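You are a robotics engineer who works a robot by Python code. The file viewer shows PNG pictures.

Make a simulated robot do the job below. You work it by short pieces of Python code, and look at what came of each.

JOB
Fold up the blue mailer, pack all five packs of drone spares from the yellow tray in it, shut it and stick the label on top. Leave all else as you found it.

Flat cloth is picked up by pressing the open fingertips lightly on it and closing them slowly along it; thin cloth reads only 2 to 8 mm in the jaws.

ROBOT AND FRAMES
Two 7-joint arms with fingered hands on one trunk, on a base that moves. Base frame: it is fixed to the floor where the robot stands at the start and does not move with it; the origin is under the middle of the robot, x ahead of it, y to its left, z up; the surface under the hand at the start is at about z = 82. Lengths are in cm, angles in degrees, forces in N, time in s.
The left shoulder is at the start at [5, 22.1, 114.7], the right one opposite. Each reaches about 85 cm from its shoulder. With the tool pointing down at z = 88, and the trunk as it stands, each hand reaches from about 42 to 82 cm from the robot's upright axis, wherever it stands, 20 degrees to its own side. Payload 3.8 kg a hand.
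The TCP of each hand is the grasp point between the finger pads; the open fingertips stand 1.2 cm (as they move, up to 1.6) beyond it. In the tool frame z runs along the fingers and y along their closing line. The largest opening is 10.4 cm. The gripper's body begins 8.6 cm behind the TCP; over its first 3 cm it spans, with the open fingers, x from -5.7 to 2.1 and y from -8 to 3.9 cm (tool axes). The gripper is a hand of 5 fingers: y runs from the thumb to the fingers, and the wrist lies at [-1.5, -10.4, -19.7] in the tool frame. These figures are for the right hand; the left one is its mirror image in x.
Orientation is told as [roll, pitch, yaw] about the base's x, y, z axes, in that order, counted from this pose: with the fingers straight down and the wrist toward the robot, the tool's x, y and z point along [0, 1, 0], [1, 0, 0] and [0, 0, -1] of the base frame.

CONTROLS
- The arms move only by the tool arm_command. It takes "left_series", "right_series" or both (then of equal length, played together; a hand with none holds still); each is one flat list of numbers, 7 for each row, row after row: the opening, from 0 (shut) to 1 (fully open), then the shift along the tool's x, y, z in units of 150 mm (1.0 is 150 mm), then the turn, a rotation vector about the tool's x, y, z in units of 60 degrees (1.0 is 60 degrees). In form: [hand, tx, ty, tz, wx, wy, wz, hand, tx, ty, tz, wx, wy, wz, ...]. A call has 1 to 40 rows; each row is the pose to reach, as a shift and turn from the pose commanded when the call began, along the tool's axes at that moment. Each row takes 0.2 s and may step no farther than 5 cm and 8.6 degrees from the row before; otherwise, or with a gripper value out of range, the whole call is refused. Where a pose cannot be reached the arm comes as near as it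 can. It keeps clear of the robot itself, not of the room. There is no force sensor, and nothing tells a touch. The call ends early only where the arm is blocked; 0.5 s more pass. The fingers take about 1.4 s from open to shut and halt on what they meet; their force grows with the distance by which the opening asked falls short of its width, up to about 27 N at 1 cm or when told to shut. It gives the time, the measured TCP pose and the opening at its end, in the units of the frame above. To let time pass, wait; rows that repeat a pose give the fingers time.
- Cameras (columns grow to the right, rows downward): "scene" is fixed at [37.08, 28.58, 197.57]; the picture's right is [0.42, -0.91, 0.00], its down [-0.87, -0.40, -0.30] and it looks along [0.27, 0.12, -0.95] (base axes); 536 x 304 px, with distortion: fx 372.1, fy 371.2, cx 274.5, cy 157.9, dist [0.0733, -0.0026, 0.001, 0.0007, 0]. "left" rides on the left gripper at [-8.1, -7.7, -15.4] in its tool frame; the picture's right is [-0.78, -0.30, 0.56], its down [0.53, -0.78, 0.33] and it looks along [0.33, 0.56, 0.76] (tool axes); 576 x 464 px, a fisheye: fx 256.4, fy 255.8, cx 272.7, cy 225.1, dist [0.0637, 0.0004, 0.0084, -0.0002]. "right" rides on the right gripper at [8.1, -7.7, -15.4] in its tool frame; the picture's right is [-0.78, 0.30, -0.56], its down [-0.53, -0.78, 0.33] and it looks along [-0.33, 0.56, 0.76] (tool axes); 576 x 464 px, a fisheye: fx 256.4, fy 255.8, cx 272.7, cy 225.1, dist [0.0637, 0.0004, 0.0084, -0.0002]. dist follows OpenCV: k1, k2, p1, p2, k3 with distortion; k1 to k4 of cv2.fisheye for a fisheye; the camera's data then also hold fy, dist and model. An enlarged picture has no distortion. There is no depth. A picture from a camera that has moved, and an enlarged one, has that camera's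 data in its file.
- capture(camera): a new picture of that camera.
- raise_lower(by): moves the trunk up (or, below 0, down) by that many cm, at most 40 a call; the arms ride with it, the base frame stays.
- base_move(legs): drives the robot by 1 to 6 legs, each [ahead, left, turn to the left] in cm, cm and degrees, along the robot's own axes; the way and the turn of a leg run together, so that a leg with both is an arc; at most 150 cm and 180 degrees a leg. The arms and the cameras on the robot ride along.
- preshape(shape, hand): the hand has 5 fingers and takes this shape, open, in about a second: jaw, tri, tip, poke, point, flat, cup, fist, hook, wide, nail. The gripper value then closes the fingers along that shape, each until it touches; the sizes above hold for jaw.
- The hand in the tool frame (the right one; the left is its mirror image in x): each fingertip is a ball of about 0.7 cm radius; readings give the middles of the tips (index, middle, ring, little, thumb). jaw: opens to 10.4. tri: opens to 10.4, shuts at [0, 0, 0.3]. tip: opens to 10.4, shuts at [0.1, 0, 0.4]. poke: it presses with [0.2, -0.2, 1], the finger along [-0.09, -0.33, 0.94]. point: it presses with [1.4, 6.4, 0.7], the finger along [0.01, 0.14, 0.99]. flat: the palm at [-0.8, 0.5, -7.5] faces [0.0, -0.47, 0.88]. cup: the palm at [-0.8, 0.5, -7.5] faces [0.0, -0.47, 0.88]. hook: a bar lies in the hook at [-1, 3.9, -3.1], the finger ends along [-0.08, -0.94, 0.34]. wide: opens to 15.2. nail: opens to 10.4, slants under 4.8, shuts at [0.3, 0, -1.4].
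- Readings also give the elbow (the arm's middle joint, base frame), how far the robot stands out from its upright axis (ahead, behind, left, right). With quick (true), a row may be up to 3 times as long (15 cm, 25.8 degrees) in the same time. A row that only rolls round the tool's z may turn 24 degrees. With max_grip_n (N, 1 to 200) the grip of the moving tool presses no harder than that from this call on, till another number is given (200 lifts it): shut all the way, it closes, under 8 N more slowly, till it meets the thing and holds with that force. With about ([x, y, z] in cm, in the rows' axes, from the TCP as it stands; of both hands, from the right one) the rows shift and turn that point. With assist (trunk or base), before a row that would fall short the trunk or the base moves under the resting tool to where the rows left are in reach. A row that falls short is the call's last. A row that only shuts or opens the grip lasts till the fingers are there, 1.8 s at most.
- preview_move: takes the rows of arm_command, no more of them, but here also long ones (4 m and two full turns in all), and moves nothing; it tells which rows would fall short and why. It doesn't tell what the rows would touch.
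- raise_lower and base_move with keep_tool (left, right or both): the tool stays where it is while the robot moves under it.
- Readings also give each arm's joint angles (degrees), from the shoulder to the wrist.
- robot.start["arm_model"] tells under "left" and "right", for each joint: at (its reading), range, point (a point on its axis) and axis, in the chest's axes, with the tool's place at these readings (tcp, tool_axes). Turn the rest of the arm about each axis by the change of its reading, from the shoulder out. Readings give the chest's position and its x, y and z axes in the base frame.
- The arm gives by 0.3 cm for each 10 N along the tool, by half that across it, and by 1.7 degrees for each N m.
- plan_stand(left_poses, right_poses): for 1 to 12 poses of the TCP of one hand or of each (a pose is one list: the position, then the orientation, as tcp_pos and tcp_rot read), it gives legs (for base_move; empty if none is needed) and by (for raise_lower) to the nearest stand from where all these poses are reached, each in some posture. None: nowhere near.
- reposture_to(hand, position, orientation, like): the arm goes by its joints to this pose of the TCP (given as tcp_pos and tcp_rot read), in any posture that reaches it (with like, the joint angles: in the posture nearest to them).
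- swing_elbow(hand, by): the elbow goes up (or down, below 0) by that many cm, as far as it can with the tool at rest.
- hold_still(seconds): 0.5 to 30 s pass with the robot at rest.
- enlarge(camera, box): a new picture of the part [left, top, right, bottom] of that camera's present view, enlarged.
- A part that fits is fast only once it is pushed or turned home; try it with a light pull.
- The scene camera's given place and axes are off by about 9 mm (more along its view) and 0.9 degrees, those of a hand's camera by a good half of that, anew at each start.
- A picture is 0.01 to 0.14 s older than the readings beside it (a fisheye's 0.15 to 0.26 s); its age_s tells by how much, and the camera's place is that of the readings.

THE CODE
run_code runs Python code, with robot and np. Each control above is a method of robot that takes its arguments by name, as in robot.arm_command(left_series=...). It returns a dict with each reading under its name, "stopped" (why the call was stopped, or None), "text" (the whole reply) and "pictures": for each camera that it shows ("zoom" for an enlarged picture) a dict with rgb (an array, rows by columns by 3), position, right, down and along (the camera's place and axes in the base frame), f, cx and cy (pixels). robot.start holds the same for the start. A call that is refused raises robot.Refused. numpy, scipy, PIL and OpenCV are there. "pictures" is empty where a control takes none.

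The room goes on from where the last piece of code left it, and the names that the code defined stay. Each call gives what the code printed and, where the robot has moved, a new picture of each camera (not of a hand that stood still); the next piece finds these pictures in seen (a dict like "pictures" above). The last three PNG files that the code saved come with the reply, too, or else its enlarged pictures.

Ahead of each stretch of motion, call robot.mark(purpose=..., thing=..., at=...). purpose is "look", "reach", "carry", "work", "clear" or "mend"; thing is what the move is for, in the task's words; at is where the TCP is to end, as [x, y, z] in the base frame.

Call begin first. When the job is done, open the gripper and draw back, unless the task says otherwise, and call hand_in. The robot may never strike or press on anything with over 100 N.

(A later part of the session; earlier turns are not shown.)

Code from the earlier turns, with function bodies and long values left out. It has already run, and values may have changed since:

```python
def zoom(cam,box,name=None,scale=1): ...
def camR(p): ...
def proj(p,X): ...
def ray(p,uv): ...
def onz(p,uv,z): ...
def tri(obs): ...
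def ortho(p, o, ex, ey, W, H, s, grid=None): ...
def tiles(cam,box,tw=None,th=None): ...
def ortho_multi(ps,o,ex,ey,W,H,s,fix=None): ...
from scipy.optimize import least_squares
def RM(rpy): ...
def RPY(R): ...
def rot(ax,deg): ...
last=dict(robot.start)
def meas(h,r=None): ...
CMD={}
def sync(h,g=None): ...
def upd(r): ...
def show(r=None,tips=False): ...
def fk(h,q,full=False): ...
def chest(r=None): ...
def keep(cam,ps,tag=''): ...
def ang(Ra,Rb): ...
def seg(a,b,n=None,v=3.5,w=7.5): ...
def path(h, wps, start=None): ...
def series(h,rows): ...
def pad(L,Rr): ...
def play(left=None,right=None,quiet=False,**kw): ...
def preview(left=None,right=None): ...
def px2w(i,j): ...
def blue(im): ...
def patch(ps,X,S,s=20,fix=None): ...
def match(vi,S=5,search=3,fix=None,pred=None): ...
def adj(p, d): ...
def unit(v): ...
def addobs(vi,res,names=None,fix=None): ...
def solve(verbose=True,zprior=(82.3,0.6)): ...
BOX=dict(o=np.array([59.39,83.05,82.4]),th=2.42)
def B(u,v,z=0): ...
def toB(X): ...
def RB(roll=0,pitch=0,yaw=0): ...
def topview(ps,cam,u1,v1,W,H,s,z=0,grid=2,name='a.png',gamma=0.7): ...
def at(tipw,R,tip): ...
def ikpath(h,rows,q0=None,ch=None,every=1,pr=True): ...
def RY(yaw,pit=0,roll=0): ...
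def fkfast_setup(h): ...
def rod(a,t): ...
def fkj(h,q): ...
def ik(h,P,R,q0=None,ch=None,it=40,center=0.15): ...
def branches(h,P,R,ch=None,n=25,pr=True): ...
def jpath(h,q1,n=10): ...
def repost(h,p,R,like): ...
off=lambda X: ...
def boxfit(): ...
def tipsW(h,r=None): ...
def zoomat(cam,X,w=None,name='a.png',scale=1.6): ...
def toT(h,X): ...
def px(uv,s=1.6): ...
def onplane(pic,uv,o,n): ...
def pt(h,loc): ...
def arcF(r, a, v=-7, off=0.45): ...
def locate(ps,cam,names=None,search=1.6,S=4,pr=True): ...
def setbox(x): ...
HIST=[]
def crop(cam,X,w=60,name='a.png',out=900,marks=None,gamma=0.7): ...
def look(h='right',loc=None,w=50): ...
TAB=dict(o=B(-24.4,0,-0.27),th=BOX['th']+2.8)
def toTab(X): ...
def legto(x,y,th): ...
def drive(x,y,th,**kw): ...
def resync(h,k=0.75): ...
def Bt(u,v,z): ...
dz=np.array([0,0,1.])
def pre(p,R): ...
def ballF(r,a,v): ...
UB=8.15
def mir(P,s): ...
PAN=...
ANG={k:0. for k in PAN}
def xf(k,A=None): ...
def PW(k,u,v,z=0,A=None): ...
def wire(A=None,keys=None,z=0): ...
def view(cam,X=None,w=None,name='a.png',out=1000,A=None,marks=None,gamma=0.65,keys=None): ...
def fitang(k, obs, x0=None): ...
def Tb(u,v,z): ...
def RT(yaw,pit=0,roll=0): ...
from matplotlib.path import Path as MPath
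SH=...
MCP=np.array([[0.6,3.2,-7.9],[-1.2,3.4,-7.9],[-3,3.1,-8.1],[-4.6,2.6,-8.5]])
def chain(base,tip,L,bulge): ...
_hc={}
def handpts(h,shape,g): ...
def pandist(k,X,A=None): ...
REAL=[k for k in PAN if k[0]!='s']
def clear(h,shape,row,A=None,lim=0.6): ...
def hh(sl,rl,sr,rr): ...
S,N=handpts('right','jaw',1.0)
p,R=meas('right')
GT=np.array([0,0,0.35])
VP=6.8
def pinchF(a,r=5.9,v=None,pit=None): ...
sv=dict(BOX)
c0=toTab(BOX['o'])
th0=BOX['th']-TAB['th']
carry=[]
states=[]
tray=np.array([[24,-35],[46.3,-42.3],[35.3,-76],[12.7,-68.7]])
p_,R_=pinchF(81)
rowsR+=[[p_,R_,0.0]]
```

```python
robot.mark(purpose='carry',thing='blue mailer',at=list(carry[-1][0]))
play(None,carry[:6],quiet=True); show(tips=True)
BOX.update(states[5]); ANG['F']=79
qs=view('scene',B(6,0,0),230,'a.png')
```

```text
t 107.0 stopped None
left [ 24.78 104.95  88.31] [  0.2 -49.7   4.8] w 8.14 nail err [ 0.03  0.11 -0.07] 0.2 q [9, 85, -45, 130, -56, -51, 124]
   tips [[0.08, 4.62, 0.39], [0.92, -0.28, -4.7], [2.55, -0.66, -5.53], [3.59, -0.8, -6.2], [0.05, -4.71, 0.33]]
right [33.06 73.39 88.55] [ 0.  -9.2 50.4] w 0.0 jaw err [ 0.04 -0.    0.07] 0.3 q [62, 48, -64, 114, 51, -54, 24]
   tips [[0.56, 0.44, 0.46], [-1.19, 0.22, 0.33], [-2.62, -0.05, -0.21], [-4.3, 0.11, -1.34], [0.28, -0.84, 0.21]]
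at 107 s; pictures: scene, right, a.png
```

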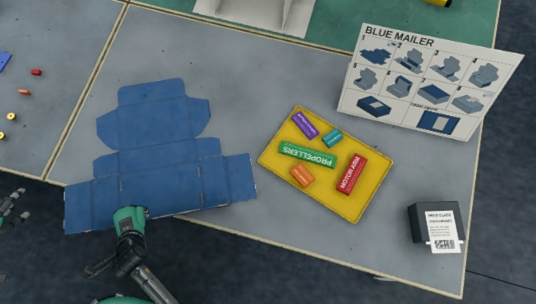

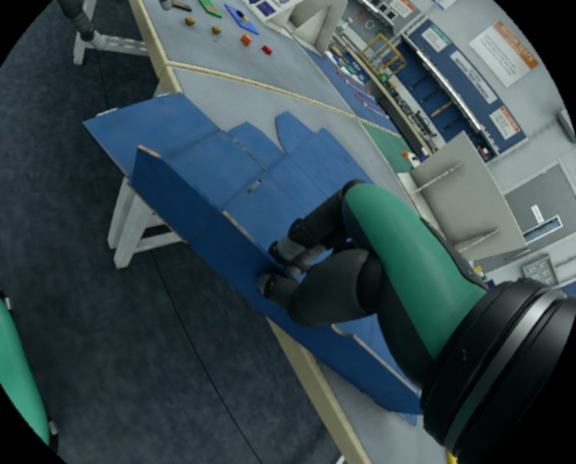

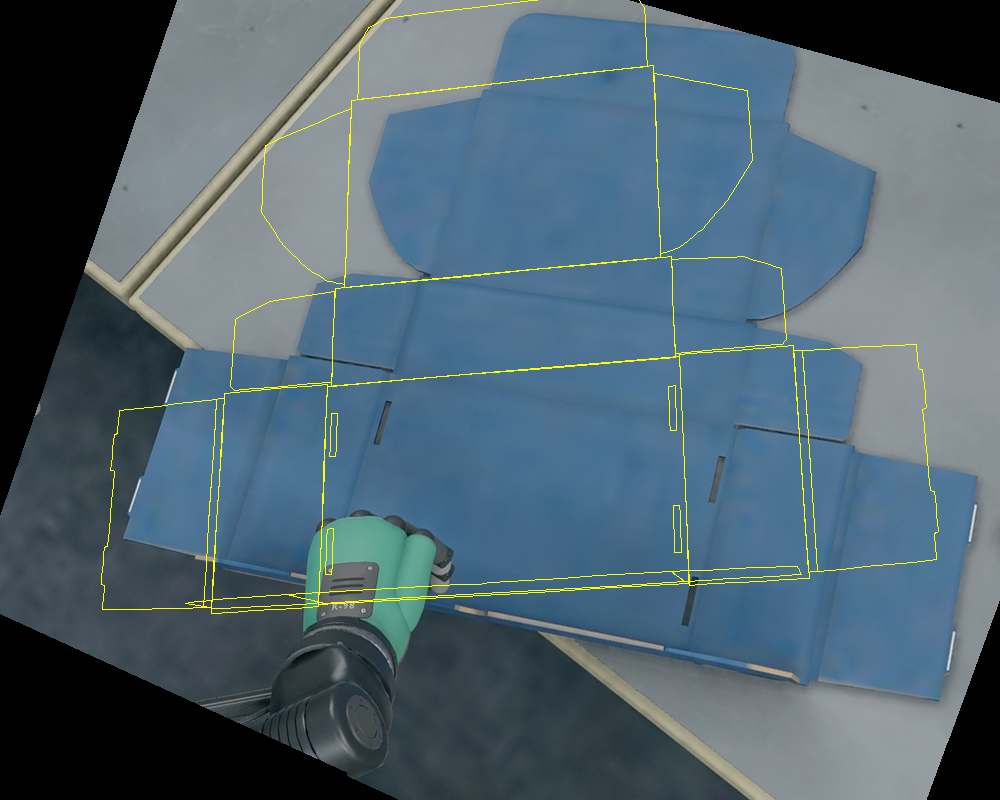

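```python
def fitpose(obs,free=(),pr=True):
    # obs: (pic,px,panel,(u,v,z))
    sv=dict(BOX); A0=dict(ANG)
    def f(x):
        BOX.update(sv); setbox(x[:3]); A=dict(A0)
        for i,k in enumerate(free): A[k]=x[3+i]
        return np.concatenate([(proj(q,PW(k,*P,A=A))[0]-px_) for q,px_,k,P in obs])
    s=least_squares(f,[0,0,0]+[A0[k] for k in free]); f(s.x)
    for i,k in enumerate(free): ANG[k]=s.x[3+i]
    if pr: print('fit',s.x,'res',s.fun.round(0),'tab',toTab(BOX['o']),BOX['th']-TAB['th'])
fitpose([(qs,[977,476],'IR',(7.58,-28.85,0)),(qs,[940,700],'IR',(-7.58,-28.85,0)),(qs,[124,538],'IL',(-7.58,28.85,0)),(qs,[388,115],'DL',(28.85,18.6,0)),(qs,[875,172],'DR',(28.85,-18.6,0))])
pin=toB(CMD['right'][0]+CMD['right'][1]@GT); print('pinch in box',pin,'hand yaw',RPY(CMD['right'][1])[2]-BOX['th'])
def traygap():
    W=toTab(np.concatenate(wire())); return min(np.linalg.norm(W[:,None,:2]-np.linspace(tray[i],tray[(i+1)%4],30)[None],axis=2).min() for i in range(4)),W[W[:,0]>0][:,1].max()
print(traygap())
sv=dict(BOX); c0=toTab(BOX['o']); th0=BOX['th']-TAB['th']; lag=RPY(CMD['right'][1])[2]-BOX['th']; carry=[]; states=[]
for th in np.r_[th0+2,np.linspace(th0+7,86,9),89,90]:
    uc=np.interp(th,[th0,40,55,70,90],[c0[0],5.5,6,7.5,9.5]); vc=np.interp(th,[th0,40,50,60,72,90],[c0[1],c0[1]+1.2,-6.8,-9,-11,-12.3])
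    BOX.update(o=Tb(uc,vc,0),th=TAB['th']+th); R_=RY(lag,-9); carry.append([at(B(*pin),R_,GT),R_,0.0]); states.append(dict(BOX))
    print(round(th),np.round(traygap(),1),toTab(carry[-1][0]).round(1))
BOX.update(sv); ikpath('right',carry); preview(None,carry);
```

```text
fit [ -2.22  -2.1  -14.33] res [ 0. -1. -1.  1. -1.  1. -0. -1.  2. -1.] tab [ 6.15 -8.66  0.27] 26.28889749946713
pinch in box [-8.84  6.92  5.79] hand yaw 14.330410052182152
(np.float64(2.4154665522634797), np.float64(20.7920746155843))
28 [ 2.7 21.6] [-5.1 -6.6  6.4]
33 [ 3.7 23.3] [-5.4 -7.2  6.4]
40 [ 3.9 25.3] [-5.7 -7.9  6.4]
46 [ 3.7 28.1] [-5.4 -8.7  6.4]
53 [ 4.2 29.6] [ -4.9 -10.4   6.4]
60 [ 5.8 29.6] [ -4.  -13.1   6.4]
66 [ 8.1 29.4] [ -2.8 -15.4   6.4]
73 [ 9.2 29. ] [ -1.4 -17.5   6.4]
79 [11.  28.5] [  0.  -19.    6.4]
86 [12.5 27.6] [  1.6 -20.4   6.4]
89 [13.1 27. ] [  2.3 -21.    6.4]
90 [13.3 26.8] [  2.6 -21.2   6.4]
right max err 0.00 end q [78, 29, -57, 43, 108, -95, -94] elbow [ 17.57  41.03 107.03]
every row is in reach
right fingertips at the last pose, as now bent (base frame): [[42.2, 60.3, 88.1], [43.9, 60.7, 88.2], [45.4, 61.0, 88.6], [46.8, 61.6, 89.8], [43.1, 59.2, 88.1]]
at 107 s; pictures: scene
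```

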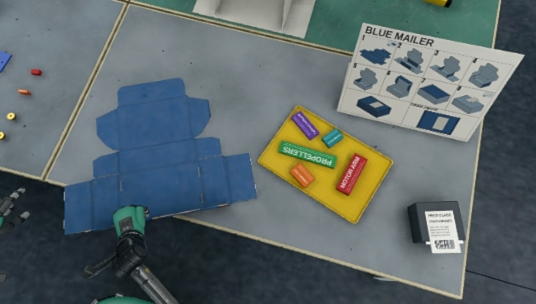

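```python
play(None,carry[:5],quiet=True); show(tips=True)
BOX.update(states[4])
qs=view('scene',B(6,0,0),230,'a.png')
```

```text
t 108.4 stopped None
left [ 24.79 104.9   88.32] [  0.2 -49.8   4.6] w 8.14 nail err [ 0.04  0.06 -0.06] 0.1 q [9, 85, -45, 130, -57, -51, 124]
   tips [[0.08, 4.62, 0.39], [0.92, -0.28, -4.7], [2.55, -0.66, -5.53], [3.59, -0.8, -6.2], [0.05, -4.71, 0.33]]
right [33.69 69.36 88.41] [ 0.1 -9.3 76.9] w 0.0 jaw err [ 0.04 -0.06 -0.07] 0.3 q [65, 52, -63, 103, 91, -52, -28]
   tips [[0.52, 0.65, 0.49], [-1.15, -0.01, 0.36], [-2.59, -0.34, -0.14], [-4.3, 0.11, -1.34], [0.27, -0.82, 0.17]]
at 108 s; pictures: scene, right, a.png
```

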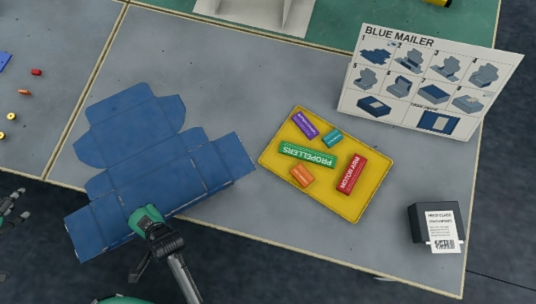

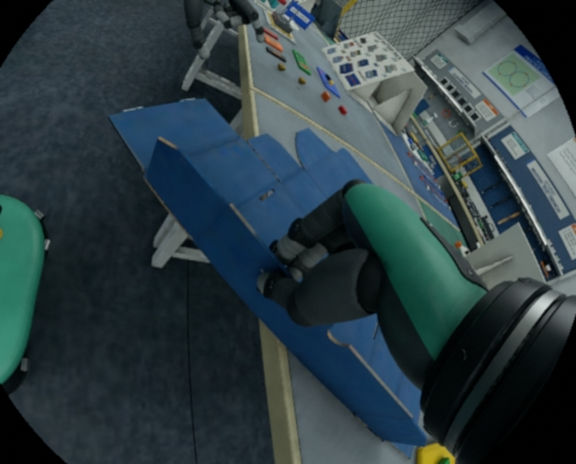

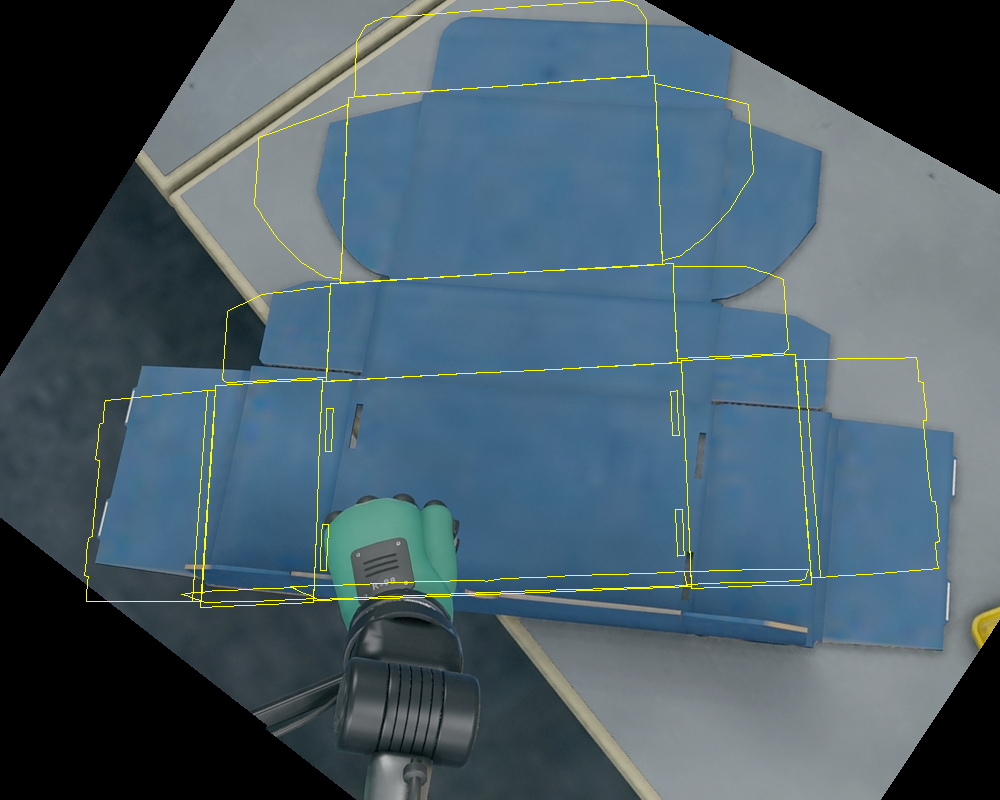

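```python
fitpose([(qs,[953,432],'IR',(7.58,-28.85,0)),(qs,[943,650],'IR',(-7.58,-28.85,0)),(qs,[96,563],'IL',(-7.58,28.85,0)),(qs,[329,123],'DL',(28.85,18.6,0)),(qs,[821,151],'DR',(28.85,-18.6,0))])
pin=toB(CMD['right'][0]+CMD['right'][1]@GT); print('pinch in box',pin,'hand yaw',RPY(CMD['right'][1])[2]-BOX['th'],traygap())
# quasi-static slide: support points on the table, pinch point follows the hand, fingers give a limited torque
uu,vv=np.meshgrid(np.arange(-8,39,1.5),np.arange(-28.5,29,1.5)); G=np.c_[uu.ravel(),vv.ravel(),0*uu.ravel()]
A0={k:0. for k in PAN}; XG=np.array([B(*g) for g in G]); G=G[np.min([pandist(k,XG,A0) for k in REAL],0)<0.01][:,:2]
def slide(c,th,pth,tau):
    out=[]; c=np.array(c[:2]); 
    for tp in pth:
        R2=rot('z',th)[:2,:2]; W=c+G@R2.T; W=W[W[:,0]>0]; pp=c+R2@pin[:2]; d=tp-pp; rel=W-pp
        cost=lambda w:np.linalg.norm(d+np.radians(w)*np.c_[-rel[:,1],rel[:,0]],axis=1).mean()-tau*np.radians(w)
        ws=np.linspace(-8,8,321); w=ws[np.argmin([cost(w) for w in ws])]; th+=w; c=tp-rot('z',th)[:2,:2]@pin[:2]; out.append((c.copy(),th))
    return out
sv=dict(BOX); c0=toTab(BOX['o']); th0=BOX['th']-TAB['th']; p0=toTab(B(*pin))[:2]; print(p0)
for wp in ([[-6,-14],[-3,-19],[2.6,-21.5]],[[-6,-14],[-5,-22],[-1,-27],[2.6,-28]]):
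  for tau in(0,10,18):
    pts=np.concatenate([np.linspace(a,b,6)[1:] for a,b in zip([p0]+wp[:-1],wp)]); o=slide(c0,th0,pts,tau); g=[]
    for c,th in o: BOX.update(o=Tb(c[0],c[1],0),th=TAB['th']+th); g.append(traygap()[0])
    print(tau,[round(t) for c,t in o[4::5]],o[-1][0],'gap %.1f'%min(g))
BOX.update(sv)
```

```text
fit [-1.43 -1.15 -8.14] res [ 0. -0. -0.  0. -1.  1. -0. -0.  1. -1.] tab [ 5.99 -9.31  0.27] 44.91154865794363
pinch in box [-8.47  6.94  5.79] hand yaw 22.474422331405464 (np.float64(1.8075800519931504), np.float64(25.31086855909568))
[ -4.91 -10.37]
0 [50, 59, 68] [ 12.18 -16.2 ] gap 0.1
10 [52, 63, 75] [ 11.55 -15.19] gap 0.2
18 [54, 69, 83] [ 10.46 -13.88] gap 1.0
0 [50, 63, 73, 78] [ 11.12 -21.12] gap 0.1
10 [52, 68, 80, 87] [  9.94 -19.88] gap 0.3
18 [54, 74, 90, 100] [  7.99 -18.47] gap 1.0
at 108 s; pictures: none, as the robot has not moved
```

```python
robot.mark(purpose='reach',thing='blue mailer',at=list(B(9.2,22.5,-0.8)))
upd(robot.preshape(shape='point',hand='left')); CMD['left'][2]=1.0; show(tips=True)
tp=np.array(last['left_fingertips'])*[-1,1,1]; SH['point']={0:tp.tolist(),1:tp.tolist()}; _hc.clear()
PT_L=np.array([-1.4,6.3,0.0])
S,N=handpts('left','point',1.0); p,R=meas('left'); view('right',p+R@[0,0,-6],100,'a.png',800,keys=[],marks=[x for x in p+S[:,:3]@R.T]); view('left',name='b.png',out=700)
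sv=dict(BOX); carry=[]; pushL=[]; states=[]
for th in [th0+1,th0+4,53,58,63,68,73,78,83,87,89.3,90]:
    pp=[np.interp(th,[53,65,78,90],[p0[0],-3.5,-0.5,2.6]),np.interp(th,[53,65,78,90],[p0[1],-14,-18.5,-20.8])]
    c=pp-rot('z',th)[:2,:2]@pin[:2]; BOX.update(o=Tb(c[0],c[1],0),th=TAB['th']+th)
    R_=RY(np.interp(th,[th0,62,90],[22.4,6,0]),-9); carry.append([at(B(*pin),R_,GT),R_,0.0]); states.append(dict(BOX))
    RL_=RT(np.interp(th,[th0,90],[-40,-35]),-12); pushL.append([at(B(7.85+0.72,22.6,-0.75),RL_,PT_L),RL_,1.0])
    print(round(th),np.round(traygap(),1),toTab(B(8.6,22.6,0)).round(1),clear('left','point',pushL[-1],lim=0.8),'|',hh('point',pushL[-1],'jaw',carry[-1]))
BOX.update(sv)
RL_=RT(-40,-12)
app=path('left',[(at(B(11,23.5,4),RL_,PT_L),RL_,1.0,2.5),(at(B(9.8,22.8,-0.75),RL_,PT_L),RL_,1.0,1.6),(at(B(8.7,22.6,-0.75),RL_,PT_L),RL_,1.0,0.6)])
print([clear('left','point',r_,lim=0.3) for r_ in app])
ikpath('left',app+pushL); ikpath('right',carry); preview(app+pushL,[CMD['right']]*len(app)+carry);
```

```text
t 110.0 stopped None
left [ 24.78 104.92  88.32] [  0.3 -49.7   4.6] w 0.0 point err [ 0.03  0.08 -0.06] 0.2 q [9, 85, -45, 130, -56, -51, 124]
   tips [[-1.44, 6.38, -0.12], [0.88, -0.83, -5.17], [2.49, -1.06, -5.71], [3.73, -1.15, -5.98], [-1.93, 3.26, -2.64]]
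right [33.73 69.39 88.39] [ 0.  -9.  76.8] w 0.0 jaw err [ 0.08 -0.03 -0.09] 0.1 q [65, 52, -63, 103, 91, -52, -28]
   tips [[0.52, 0.65, 0.49], [-1.01, 0.08, 0.31], [-2.59, -0.34, -0.14], [-4.3, 0.11, -1.34], [0.23, -0.83, 0.22]]
46 [ 1.9 25.8] [-4.3 12.8  0.3] PL:idx3 0.8 PL:idxT 0.7 IL:idx3 0.1 IL:idxT 0.0 IL:th2 -0.1 IL:th3 -0.0 IL:thT 0.5 | 20.7 idx2/idx2
49 [ 2.2 27.4] [-5.5 12.8  0.3] PL:idx3 0.8 PL:idxT 0.7 IL:idx3 0.1 IL:idxT 0.0 IL:th2 -0.0 IL:th3 0.0 IL:thT 0.5 | 20.8 idx2/idx2
53 [ 3.8 29.3] [-7.1 12.7  0.3] PL:idx3 0.8 PL:idxT 0.7 IL:idx3 0.1 IL:idxT 0.0 IL:th2 0.2 IL:th3 0.2 IL:thT 0.6 | 20.8 idx2/idx2
58 [ 5.4 29.8] [-8.6 10.9  0.3] PL:idx3 0.7 PL:idxT 0.7 IL:idx3 0.1 IL:idxT 0.0 IL:th2 0.5 IL:th3 0.5 IL:thT 0.7 | 20.8 idx2/idx2
63 [ 7.3 30. ] [-9.9  8.9  0.3] PL:idx3 0.7 PL:idxT 0.7 IL:idx3 0.1 IL:idxT -0.0 | 20.8 idx2/idx2
68 [ 9.1 29.9] [-10.9   6.7   0.3] PL:idx3 0.7 PL:idxT 0.7 IL:idx3 0.1 IL:idxT -0.0 | 20.8 idx2/idx2
73 [ 9.6 29.3] [-11.6   4.1   0.3] PL:idx3 0.7 PL:idxT 0.7 IL:idx3 0.1 IL:idxT -0.0 | 20.8 idx2/idx2
78 [10.3 28.5] [-12.3   1.5   0.3] PL:idx3 0.7 PL:idxT 0.7 IL:idx3 0.1 IL:idxT -0.0 | 20.8 idx2/idx2
83 [11.7 28. ] [-12.7  -0.6   0.3] PL:idx3 0.7 PL:idxT 0.7 IL:idx3 0.1 IL:idxT -0.0 | 20.8 idx2/idx2
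87 [12.7 27.4] [-12.9  -2.4   0.3] PL:idx3 0.7 PL:idxT 0.7 IL:idx3 0.1 IL:idxT -0.0 | 20.8 idx2/idx2
89 [13.1 26.9] [-13.   -3.4   0.3] PL:idx3 0.7 PL:idxT 0.7 IL:idx3 0.1 IL:idxT -0.0 | 20.8 idx2/idx2
90 [13.2 26.7] [-13.1  -3.7   0.3] PL:idx3 0.7 PL:idxT 0.7 IL:idx3 0.1 IL:idxT -0.0 | 20.8 idx2/idx2
['', '', '', '', '', '', '', '', '', '', '', 'IL:th2 0.1 IL:th3 0.2', 'IL:idx3 0.2 IL:idxT 0.1 IL:th2 -0.1 IL:th3 -0.0']
left max err 0.00 end q [24, 45, -54, 132, 12, -59, 36] elbow [-12.48 112.15  93.73]
right max err 0.00 end q [69, 36, -49, 59, 104, -85, -77] elbow [ 15.27  37.17 104.52]
every row is in reach
left fingertips at the last pose, as now bent (base frame): [[24.4, 74.4, 81.9], [18.1, 80.0, 85.4], [18.5, 81.5, 85.8], [18.8, 82.7, 86.1], [20.9, 75.5, 83.8]]
right fingertips at the last pose, as now bent (base frame): [[42.2, 60.9, 88.1], [44.0, 60.6, 88.2], [45.5, 60.5, 88.6], [47.0, 61.0, 89.8], [42.8, 59.6, 88.1]]
at 110 s; pictures: scene, left, a.png, b.png
```

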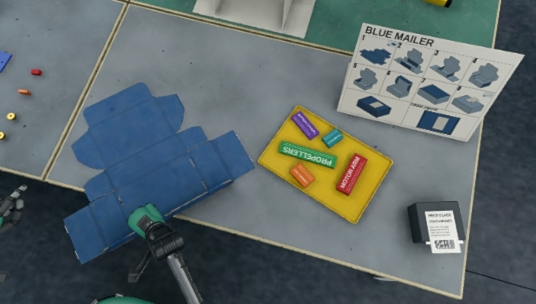

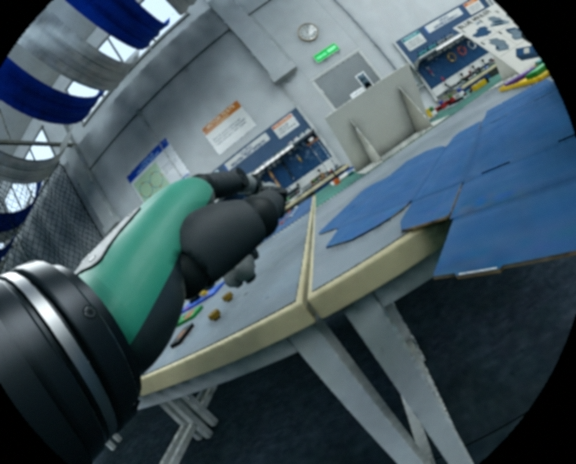

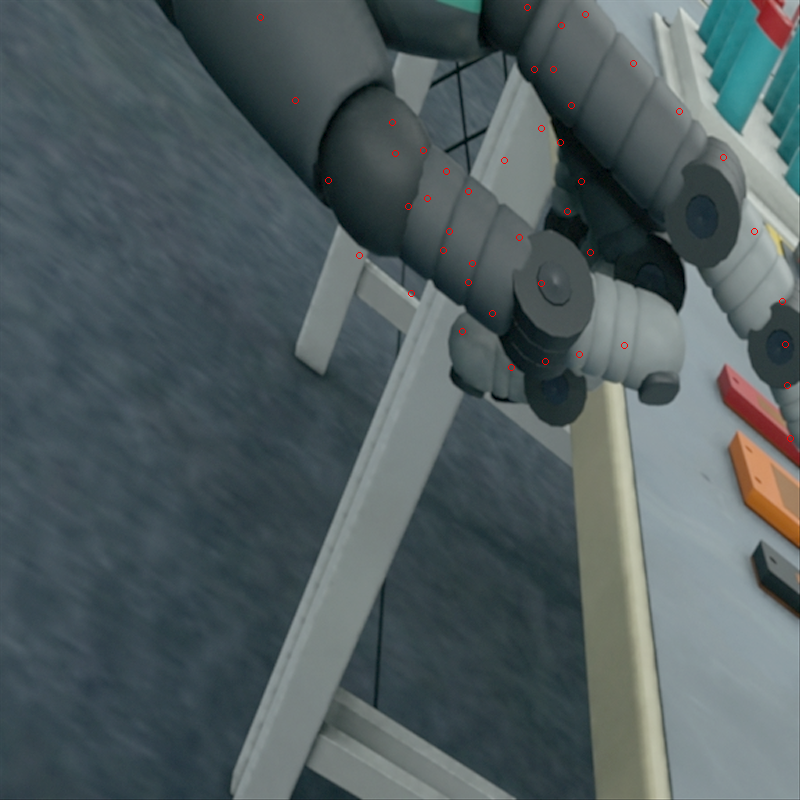

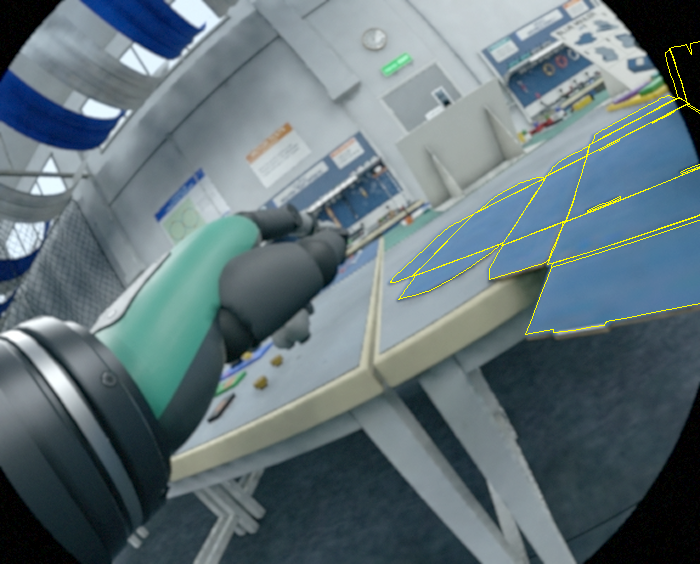

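```python
PT_L=np.array([-1.44,6.38,-0.12]); PT_R=PT_L*[-1,1,1]
sv=dict(BOX); pushL=[]
for st in states:
    BOX.update(st); th=BOX['th']-TAB['th']; RL_=RT(np.interp(th,[th0,90],[-42,-35]),-5); pushL.append([at(B(7.85+0.7,22.8,-0.4),RL_,PT_L),RL_,1.0])
BOX.update(sv); RL_=RT(-42,-5)
app=path('left',[(at(B(11,24,4),RL_,PT_L),RL_,1.0,2.5),(at(B(9.8,22.9,-0.4),RL_,PT_L),RL_,1.0,1.6),(at(B(8.7,22.8,-0.4),RL_,PT_L),RL_,1.0,0.6)])
print([clear('left','point',r_,lim=0.3) for r_ in app])
r=preview(app+pushL,[CMD['right']]*len(app)+carry)
if 'every row' in r['text']:
    play(app,None,quiet=True)
    robot.mark(purpose='carry',thing='blue mailer',at=list(carry[-1][0]))
    play(pushL,carry,quiet=True); show(tips=True)
    BOX.update(states[-1])
    qs=view('scene',B(6,0,0),230,'a.png')
```

```text
['', '', '', '', '', '', '', '', '', '', '', '', 'IL:idxT 0.1']
every row is in reach
left fingertips at the last pose, as now bent (base frame): [[24.2, 74.4, 82.1], [18.3, 79.8, 86.5], [18.7, 81.3, 87.0], [19.1, 82.4, 87.3], [20.9, 75.4, 84.4]]
right fingertips at the last pose, as now bent (base frame): [[42.2, 60.9, 88.1], [44.0, 60.6, 88.2], [45.5, 60.5, 88.6], [47.0, 61.0, 89.8], [42.8, 59.6, 88.1]]
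t 115.9 stopped None
left [19.11 78.53 81.26] [ -0.2  -5.  -25.5] w 9.6 point err [-0.1  -0.09 -0.01] 0.2 q [38, 45, -62, 132, 22, -67, 40]
   tips [[-1.35, 6.15, 0.18], [0.97, -0.7, -5.79], [2.47, -0.88, -6.26], [3.66, -0.97, -6.66], [-1.79, 3.09, -2.7]]
right [42.89 60.21 88.39] [-0.1 -9.2 99.9] w 0.0 jaw err [ 0.09 -0.18 -0.09] 0.4 q [72, 38, -57, 59, 110, -82, -78]
   tips [[0.59, 0.21, 0.42], [-1.08, 0.31, 0.41], [-2.69, 0.24, -0.07], [-4.32, 0.17, -1.19], [-0.33, -0.93, 0.32]]
at 116 s; pictures: scene, right, left, a.png
```

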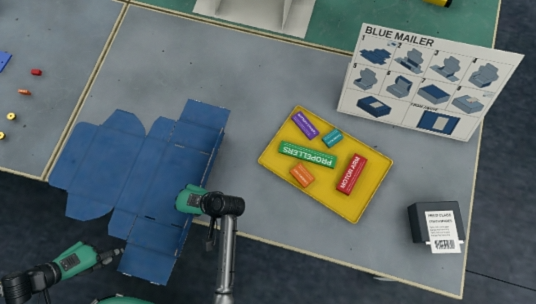

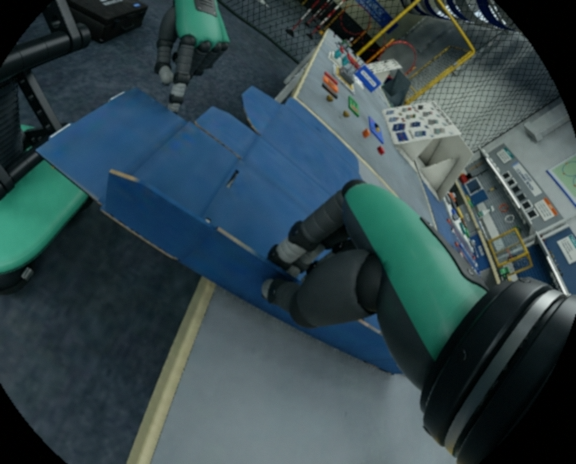

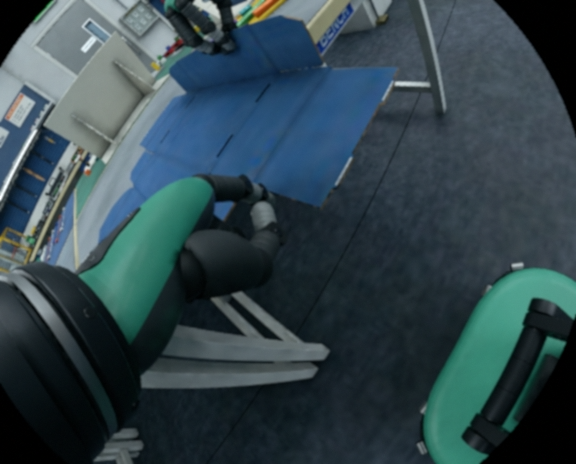

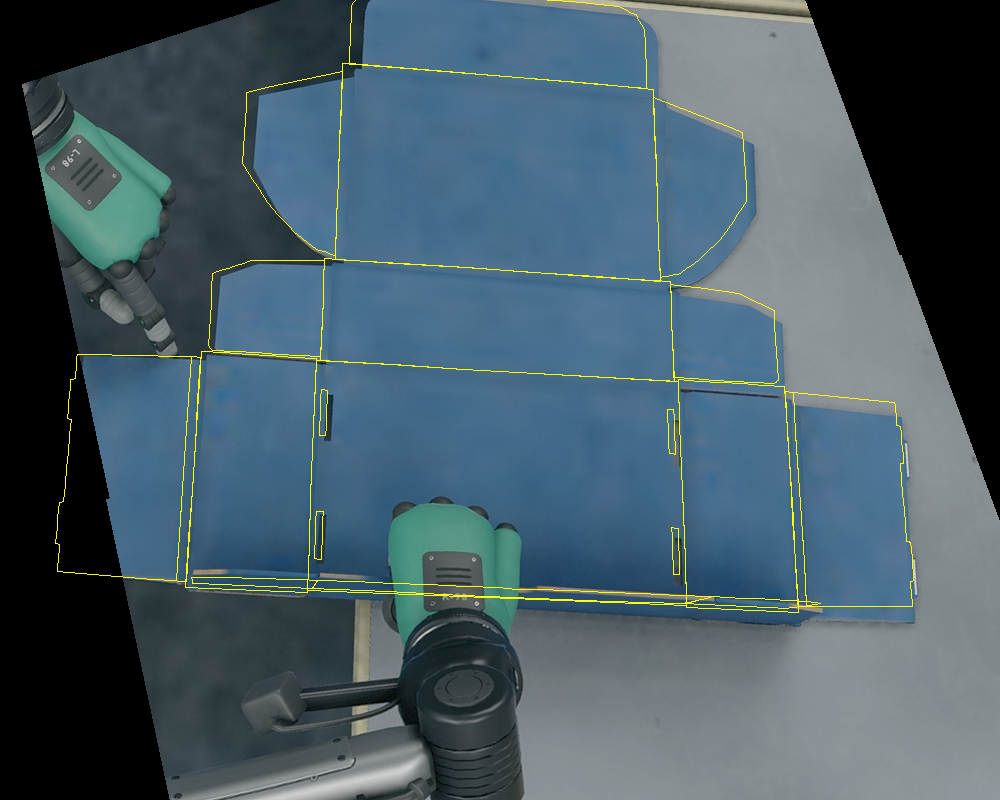

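```python
SH['point'][1]=(np.array(last['left_fingertips'])*[-1,1,1]).tolist(); _hc.clear(); PT_L=np.array([-1.38,6.2,0.12]); PT_R=PT_L*[-1,1,1]
fitpose([(qs,[902,417],'IR',(7.58,-28.85,0)),(qs,[915,623],'IR',(-7.58,-28.85,0)),(qs,[259,96],'DL',(28.85,18.6,0)),(qs,[753,145],'DR',(28.85,-18.6,0)),(qs,[220,278],'eKL',(14.2,20.2,0))])
p,R=meas('right'); tw=tipsW('right'); mid=toB((tw[0]+tw[1])/4+tw[4]/2); print('pinch mid',mid,np.degrees(np.arctan2(mid[2]+.14,-(mid[0]+UB))),np.hypot(mid[2]+.14,mid[0]+UB))
GP=R.T@(B(*mid)-p); r0=np.hypot(mid[2]+.14,mid[0]+UB); print(GP)
def pinchrow(a,r,pit):
    R_=RY(0,pit); a=np.radians(a); return [at(B(-UB-r*np.cos(a),mid[1],-0.14+r*np.sin(a)),R_,GP),R_,0.0]
arc=[pinchrow(a,r0-d,pit) for a,d,pit in[(88,.15,-5),(95,.3,1),(103,.35,8),(111,.35,15),(119,.3,22),(126,.3,28),(132,.25,33),(136,.25,36),(138,.25,37)]]
for a,row in zip([88,111,138],[arc[0],arc[3],arc[-1]]): A=dict(ANG);A['F']=a; print(clear('right','jaw',row,A,0.3),'|',hh('point',CMD['left'],'jaw',row))
r=preview(None,arc)
if 'every row' in r['text']:
    robot.mark(purpose='work',thing="mailer's front wall",at=list(arc[-1][0]))
    play(None,arc,quiet=True); show(tips=True); ANG['F']=137
    qs=view('scene',B(6,0,0),230,'a.png'); ql=view('left',B(-5,12,3),200,'b.png')
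```

```text
fit [-0.63 -0.26 -1.07] res [-0.  0.  1.  0. -1.  0.  1. -1.  0. -1.] tab [  9.8  -12.95   0.27] 88.93399320887566
pinch mid [-8.49  6.7   5.63] 86.65751567451044 5.775610475786148
[-0.29 -0.34  0.37]
F:idxT 0.2 F:midT 0.2 F:ringT 0.3 F:th3 0.2 F:thT -0.4 | 21.0 idx2/idx2
F:idxT 0.2 F:midT 0.2 F:ringT 0.3 F:th3 0.3 F:thT -0.4 | 18.5 idx2/idx1
F:idxT 0.2 F:lit3 0.2 F:litT 0.2 F:midT 0.2 F:ringT 0.2 F:thT -0.4 | 15.8 idx1/palm
every row is in reach
right fingertips at the last pose, as now bent (base frame): [[41.7, 64.6, 85.5], [43.4, 65.0, 85.5], [44.9, 65.4, 85.9], [46.4, 66.3, 86.8], [42.7, 63.9, 86.3]]
t 118.2 stopped None
left [19.07 78.54 81.3 ] [ -0.2  -5.1 -25.5] w 0.01 point err [-0.14 -0.08  0.03] 0.2 q [38, 45, -62, 132, 22, -67, 40]
   tips [[-1.36, 6.2, 0.0], [0.97, -0.7, -5.79], [2.47, -0.88, -6.26], [3.66, -0.97, -6.66], [-1.79, 3.09, -2.7]]
right [42.13 64.9  86.49] [ 0.  37.3 98.8] w 0.0 jaw err [-0.08  0.07  0.49] 0.4 q [87, 20, -80, 60, 78, -89, -51]
   tips [[0.58, 0.16, 0.23], [-1.05, 0.22, 0.35], [-2.7, 0.26, -0.13], [-4.32, 0.17, -1.19], [-0.14, -1.12, 0.26]]
at 118 s; pictures: scene, right, left, a.png, b.png
```

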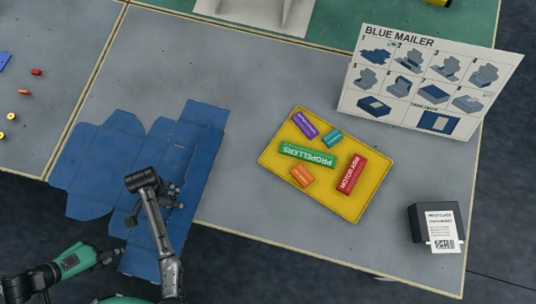

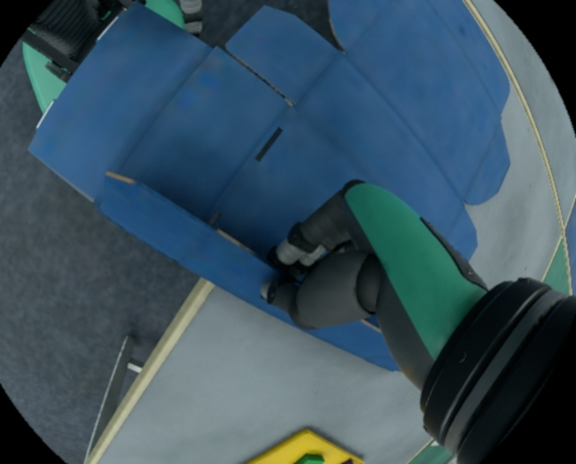

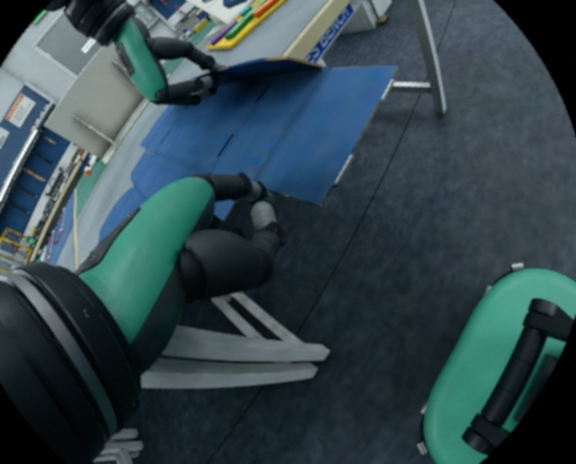

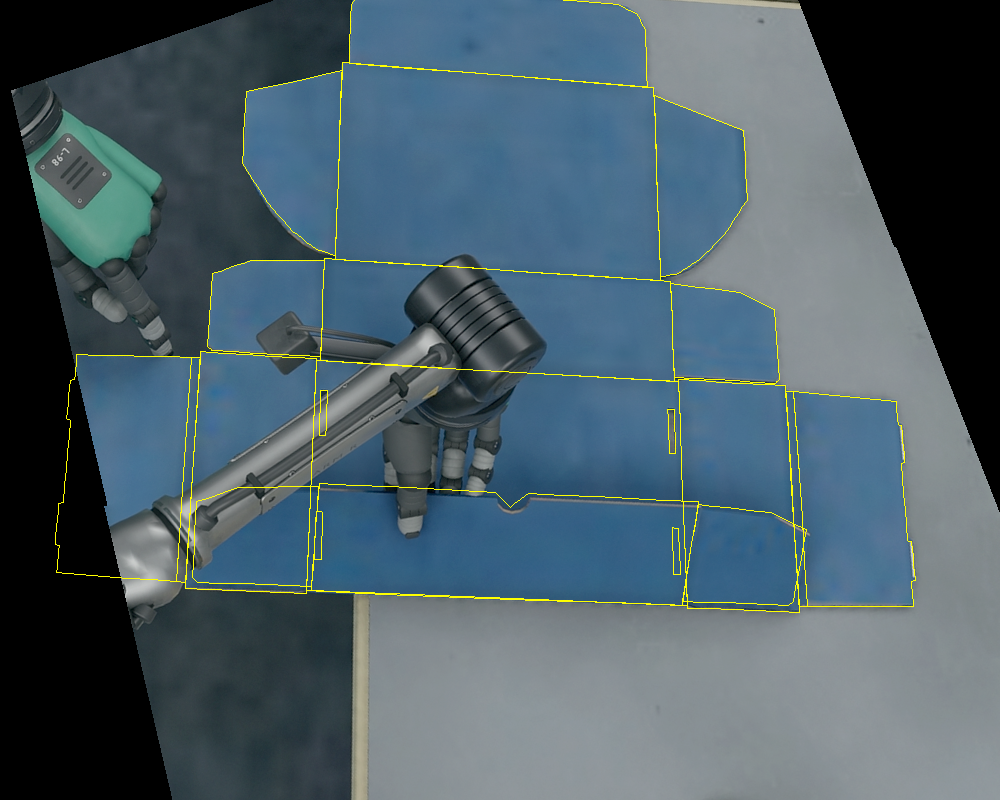

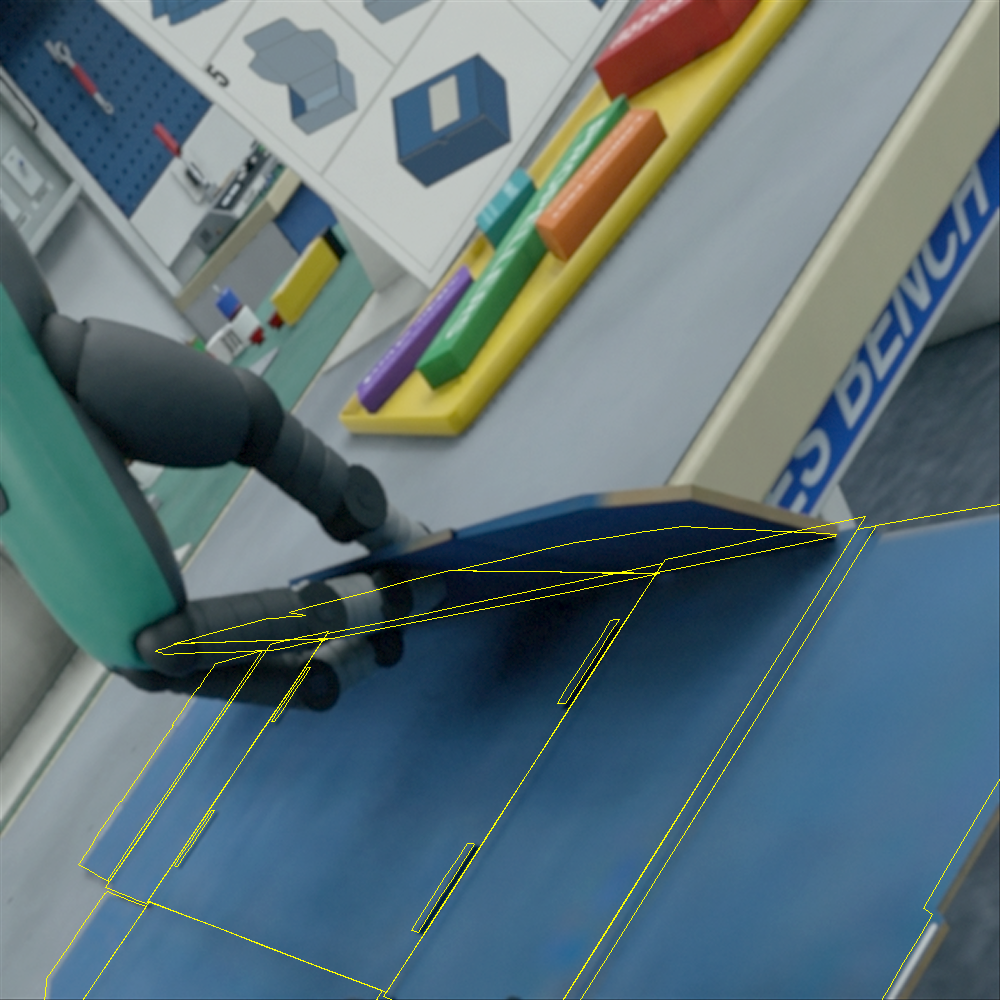

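```python
ql=HIST[-1][2]
a=fitang('F',[(ql,[452,541],(-15.9,12.5,0)),(ql,[690,502],(-14.2,20.2,0))])
ex=max(0,136-a)
rows=[pinchrow(138+ex*.6,r0-.25,38),pinchrow(138+ex,r0-.25,39)]
rows+=[pinchrow(aa,r0-d,pit) for aa,d,pit in[(134,.15,33),(125,.1,26),(116,.05,19),(107,0,12),(98,0,5),(91,0,1)]]
rows+=[[rows[-1][0],rows[-1][1],0.5]]
play(None,rows,quiet=True); show(tips=True); ANG['F']=90
ql=view('left',B(-5,12,3),200,'b.png'); qr=view('right',name='c.png')
```

```text
F [132.37] res [-6.  2. -8. -2.]
t 121.5 stopped None
left [19.14 78.5  81.28] [ -0.3  -5.1 -25.6] w 9.61 point err [-0.07 -0.12  0.01] 0.4 q [38, 45, -62, 132, 22, -67, 40]
   tips [[-1.42, 6.13, 0.11], [0.97, -0.7, -5.79], [2.47, -0.88, -6.26], [3.66, -0.97, -6.66], [-1.79, 3.09, -2.7]]
right [42.75 60.65 88.36] [ 0.   1.2 98.6] w 5.11 jaw err [-0.07 -0.07  0.02] 0.2 q [76, 38, -62, 63, 102, -81, -70]
   tips [[0.67, 3.3, 0.38], [-1.13, 3.38, 0.4], [-2.79, 3.42, 0.05], [-4.29, 3.59, -1.19], [-0.06, -3.42, 0.26]]
at 122 s; pictures: scene, right, left, b.png, c.png
```

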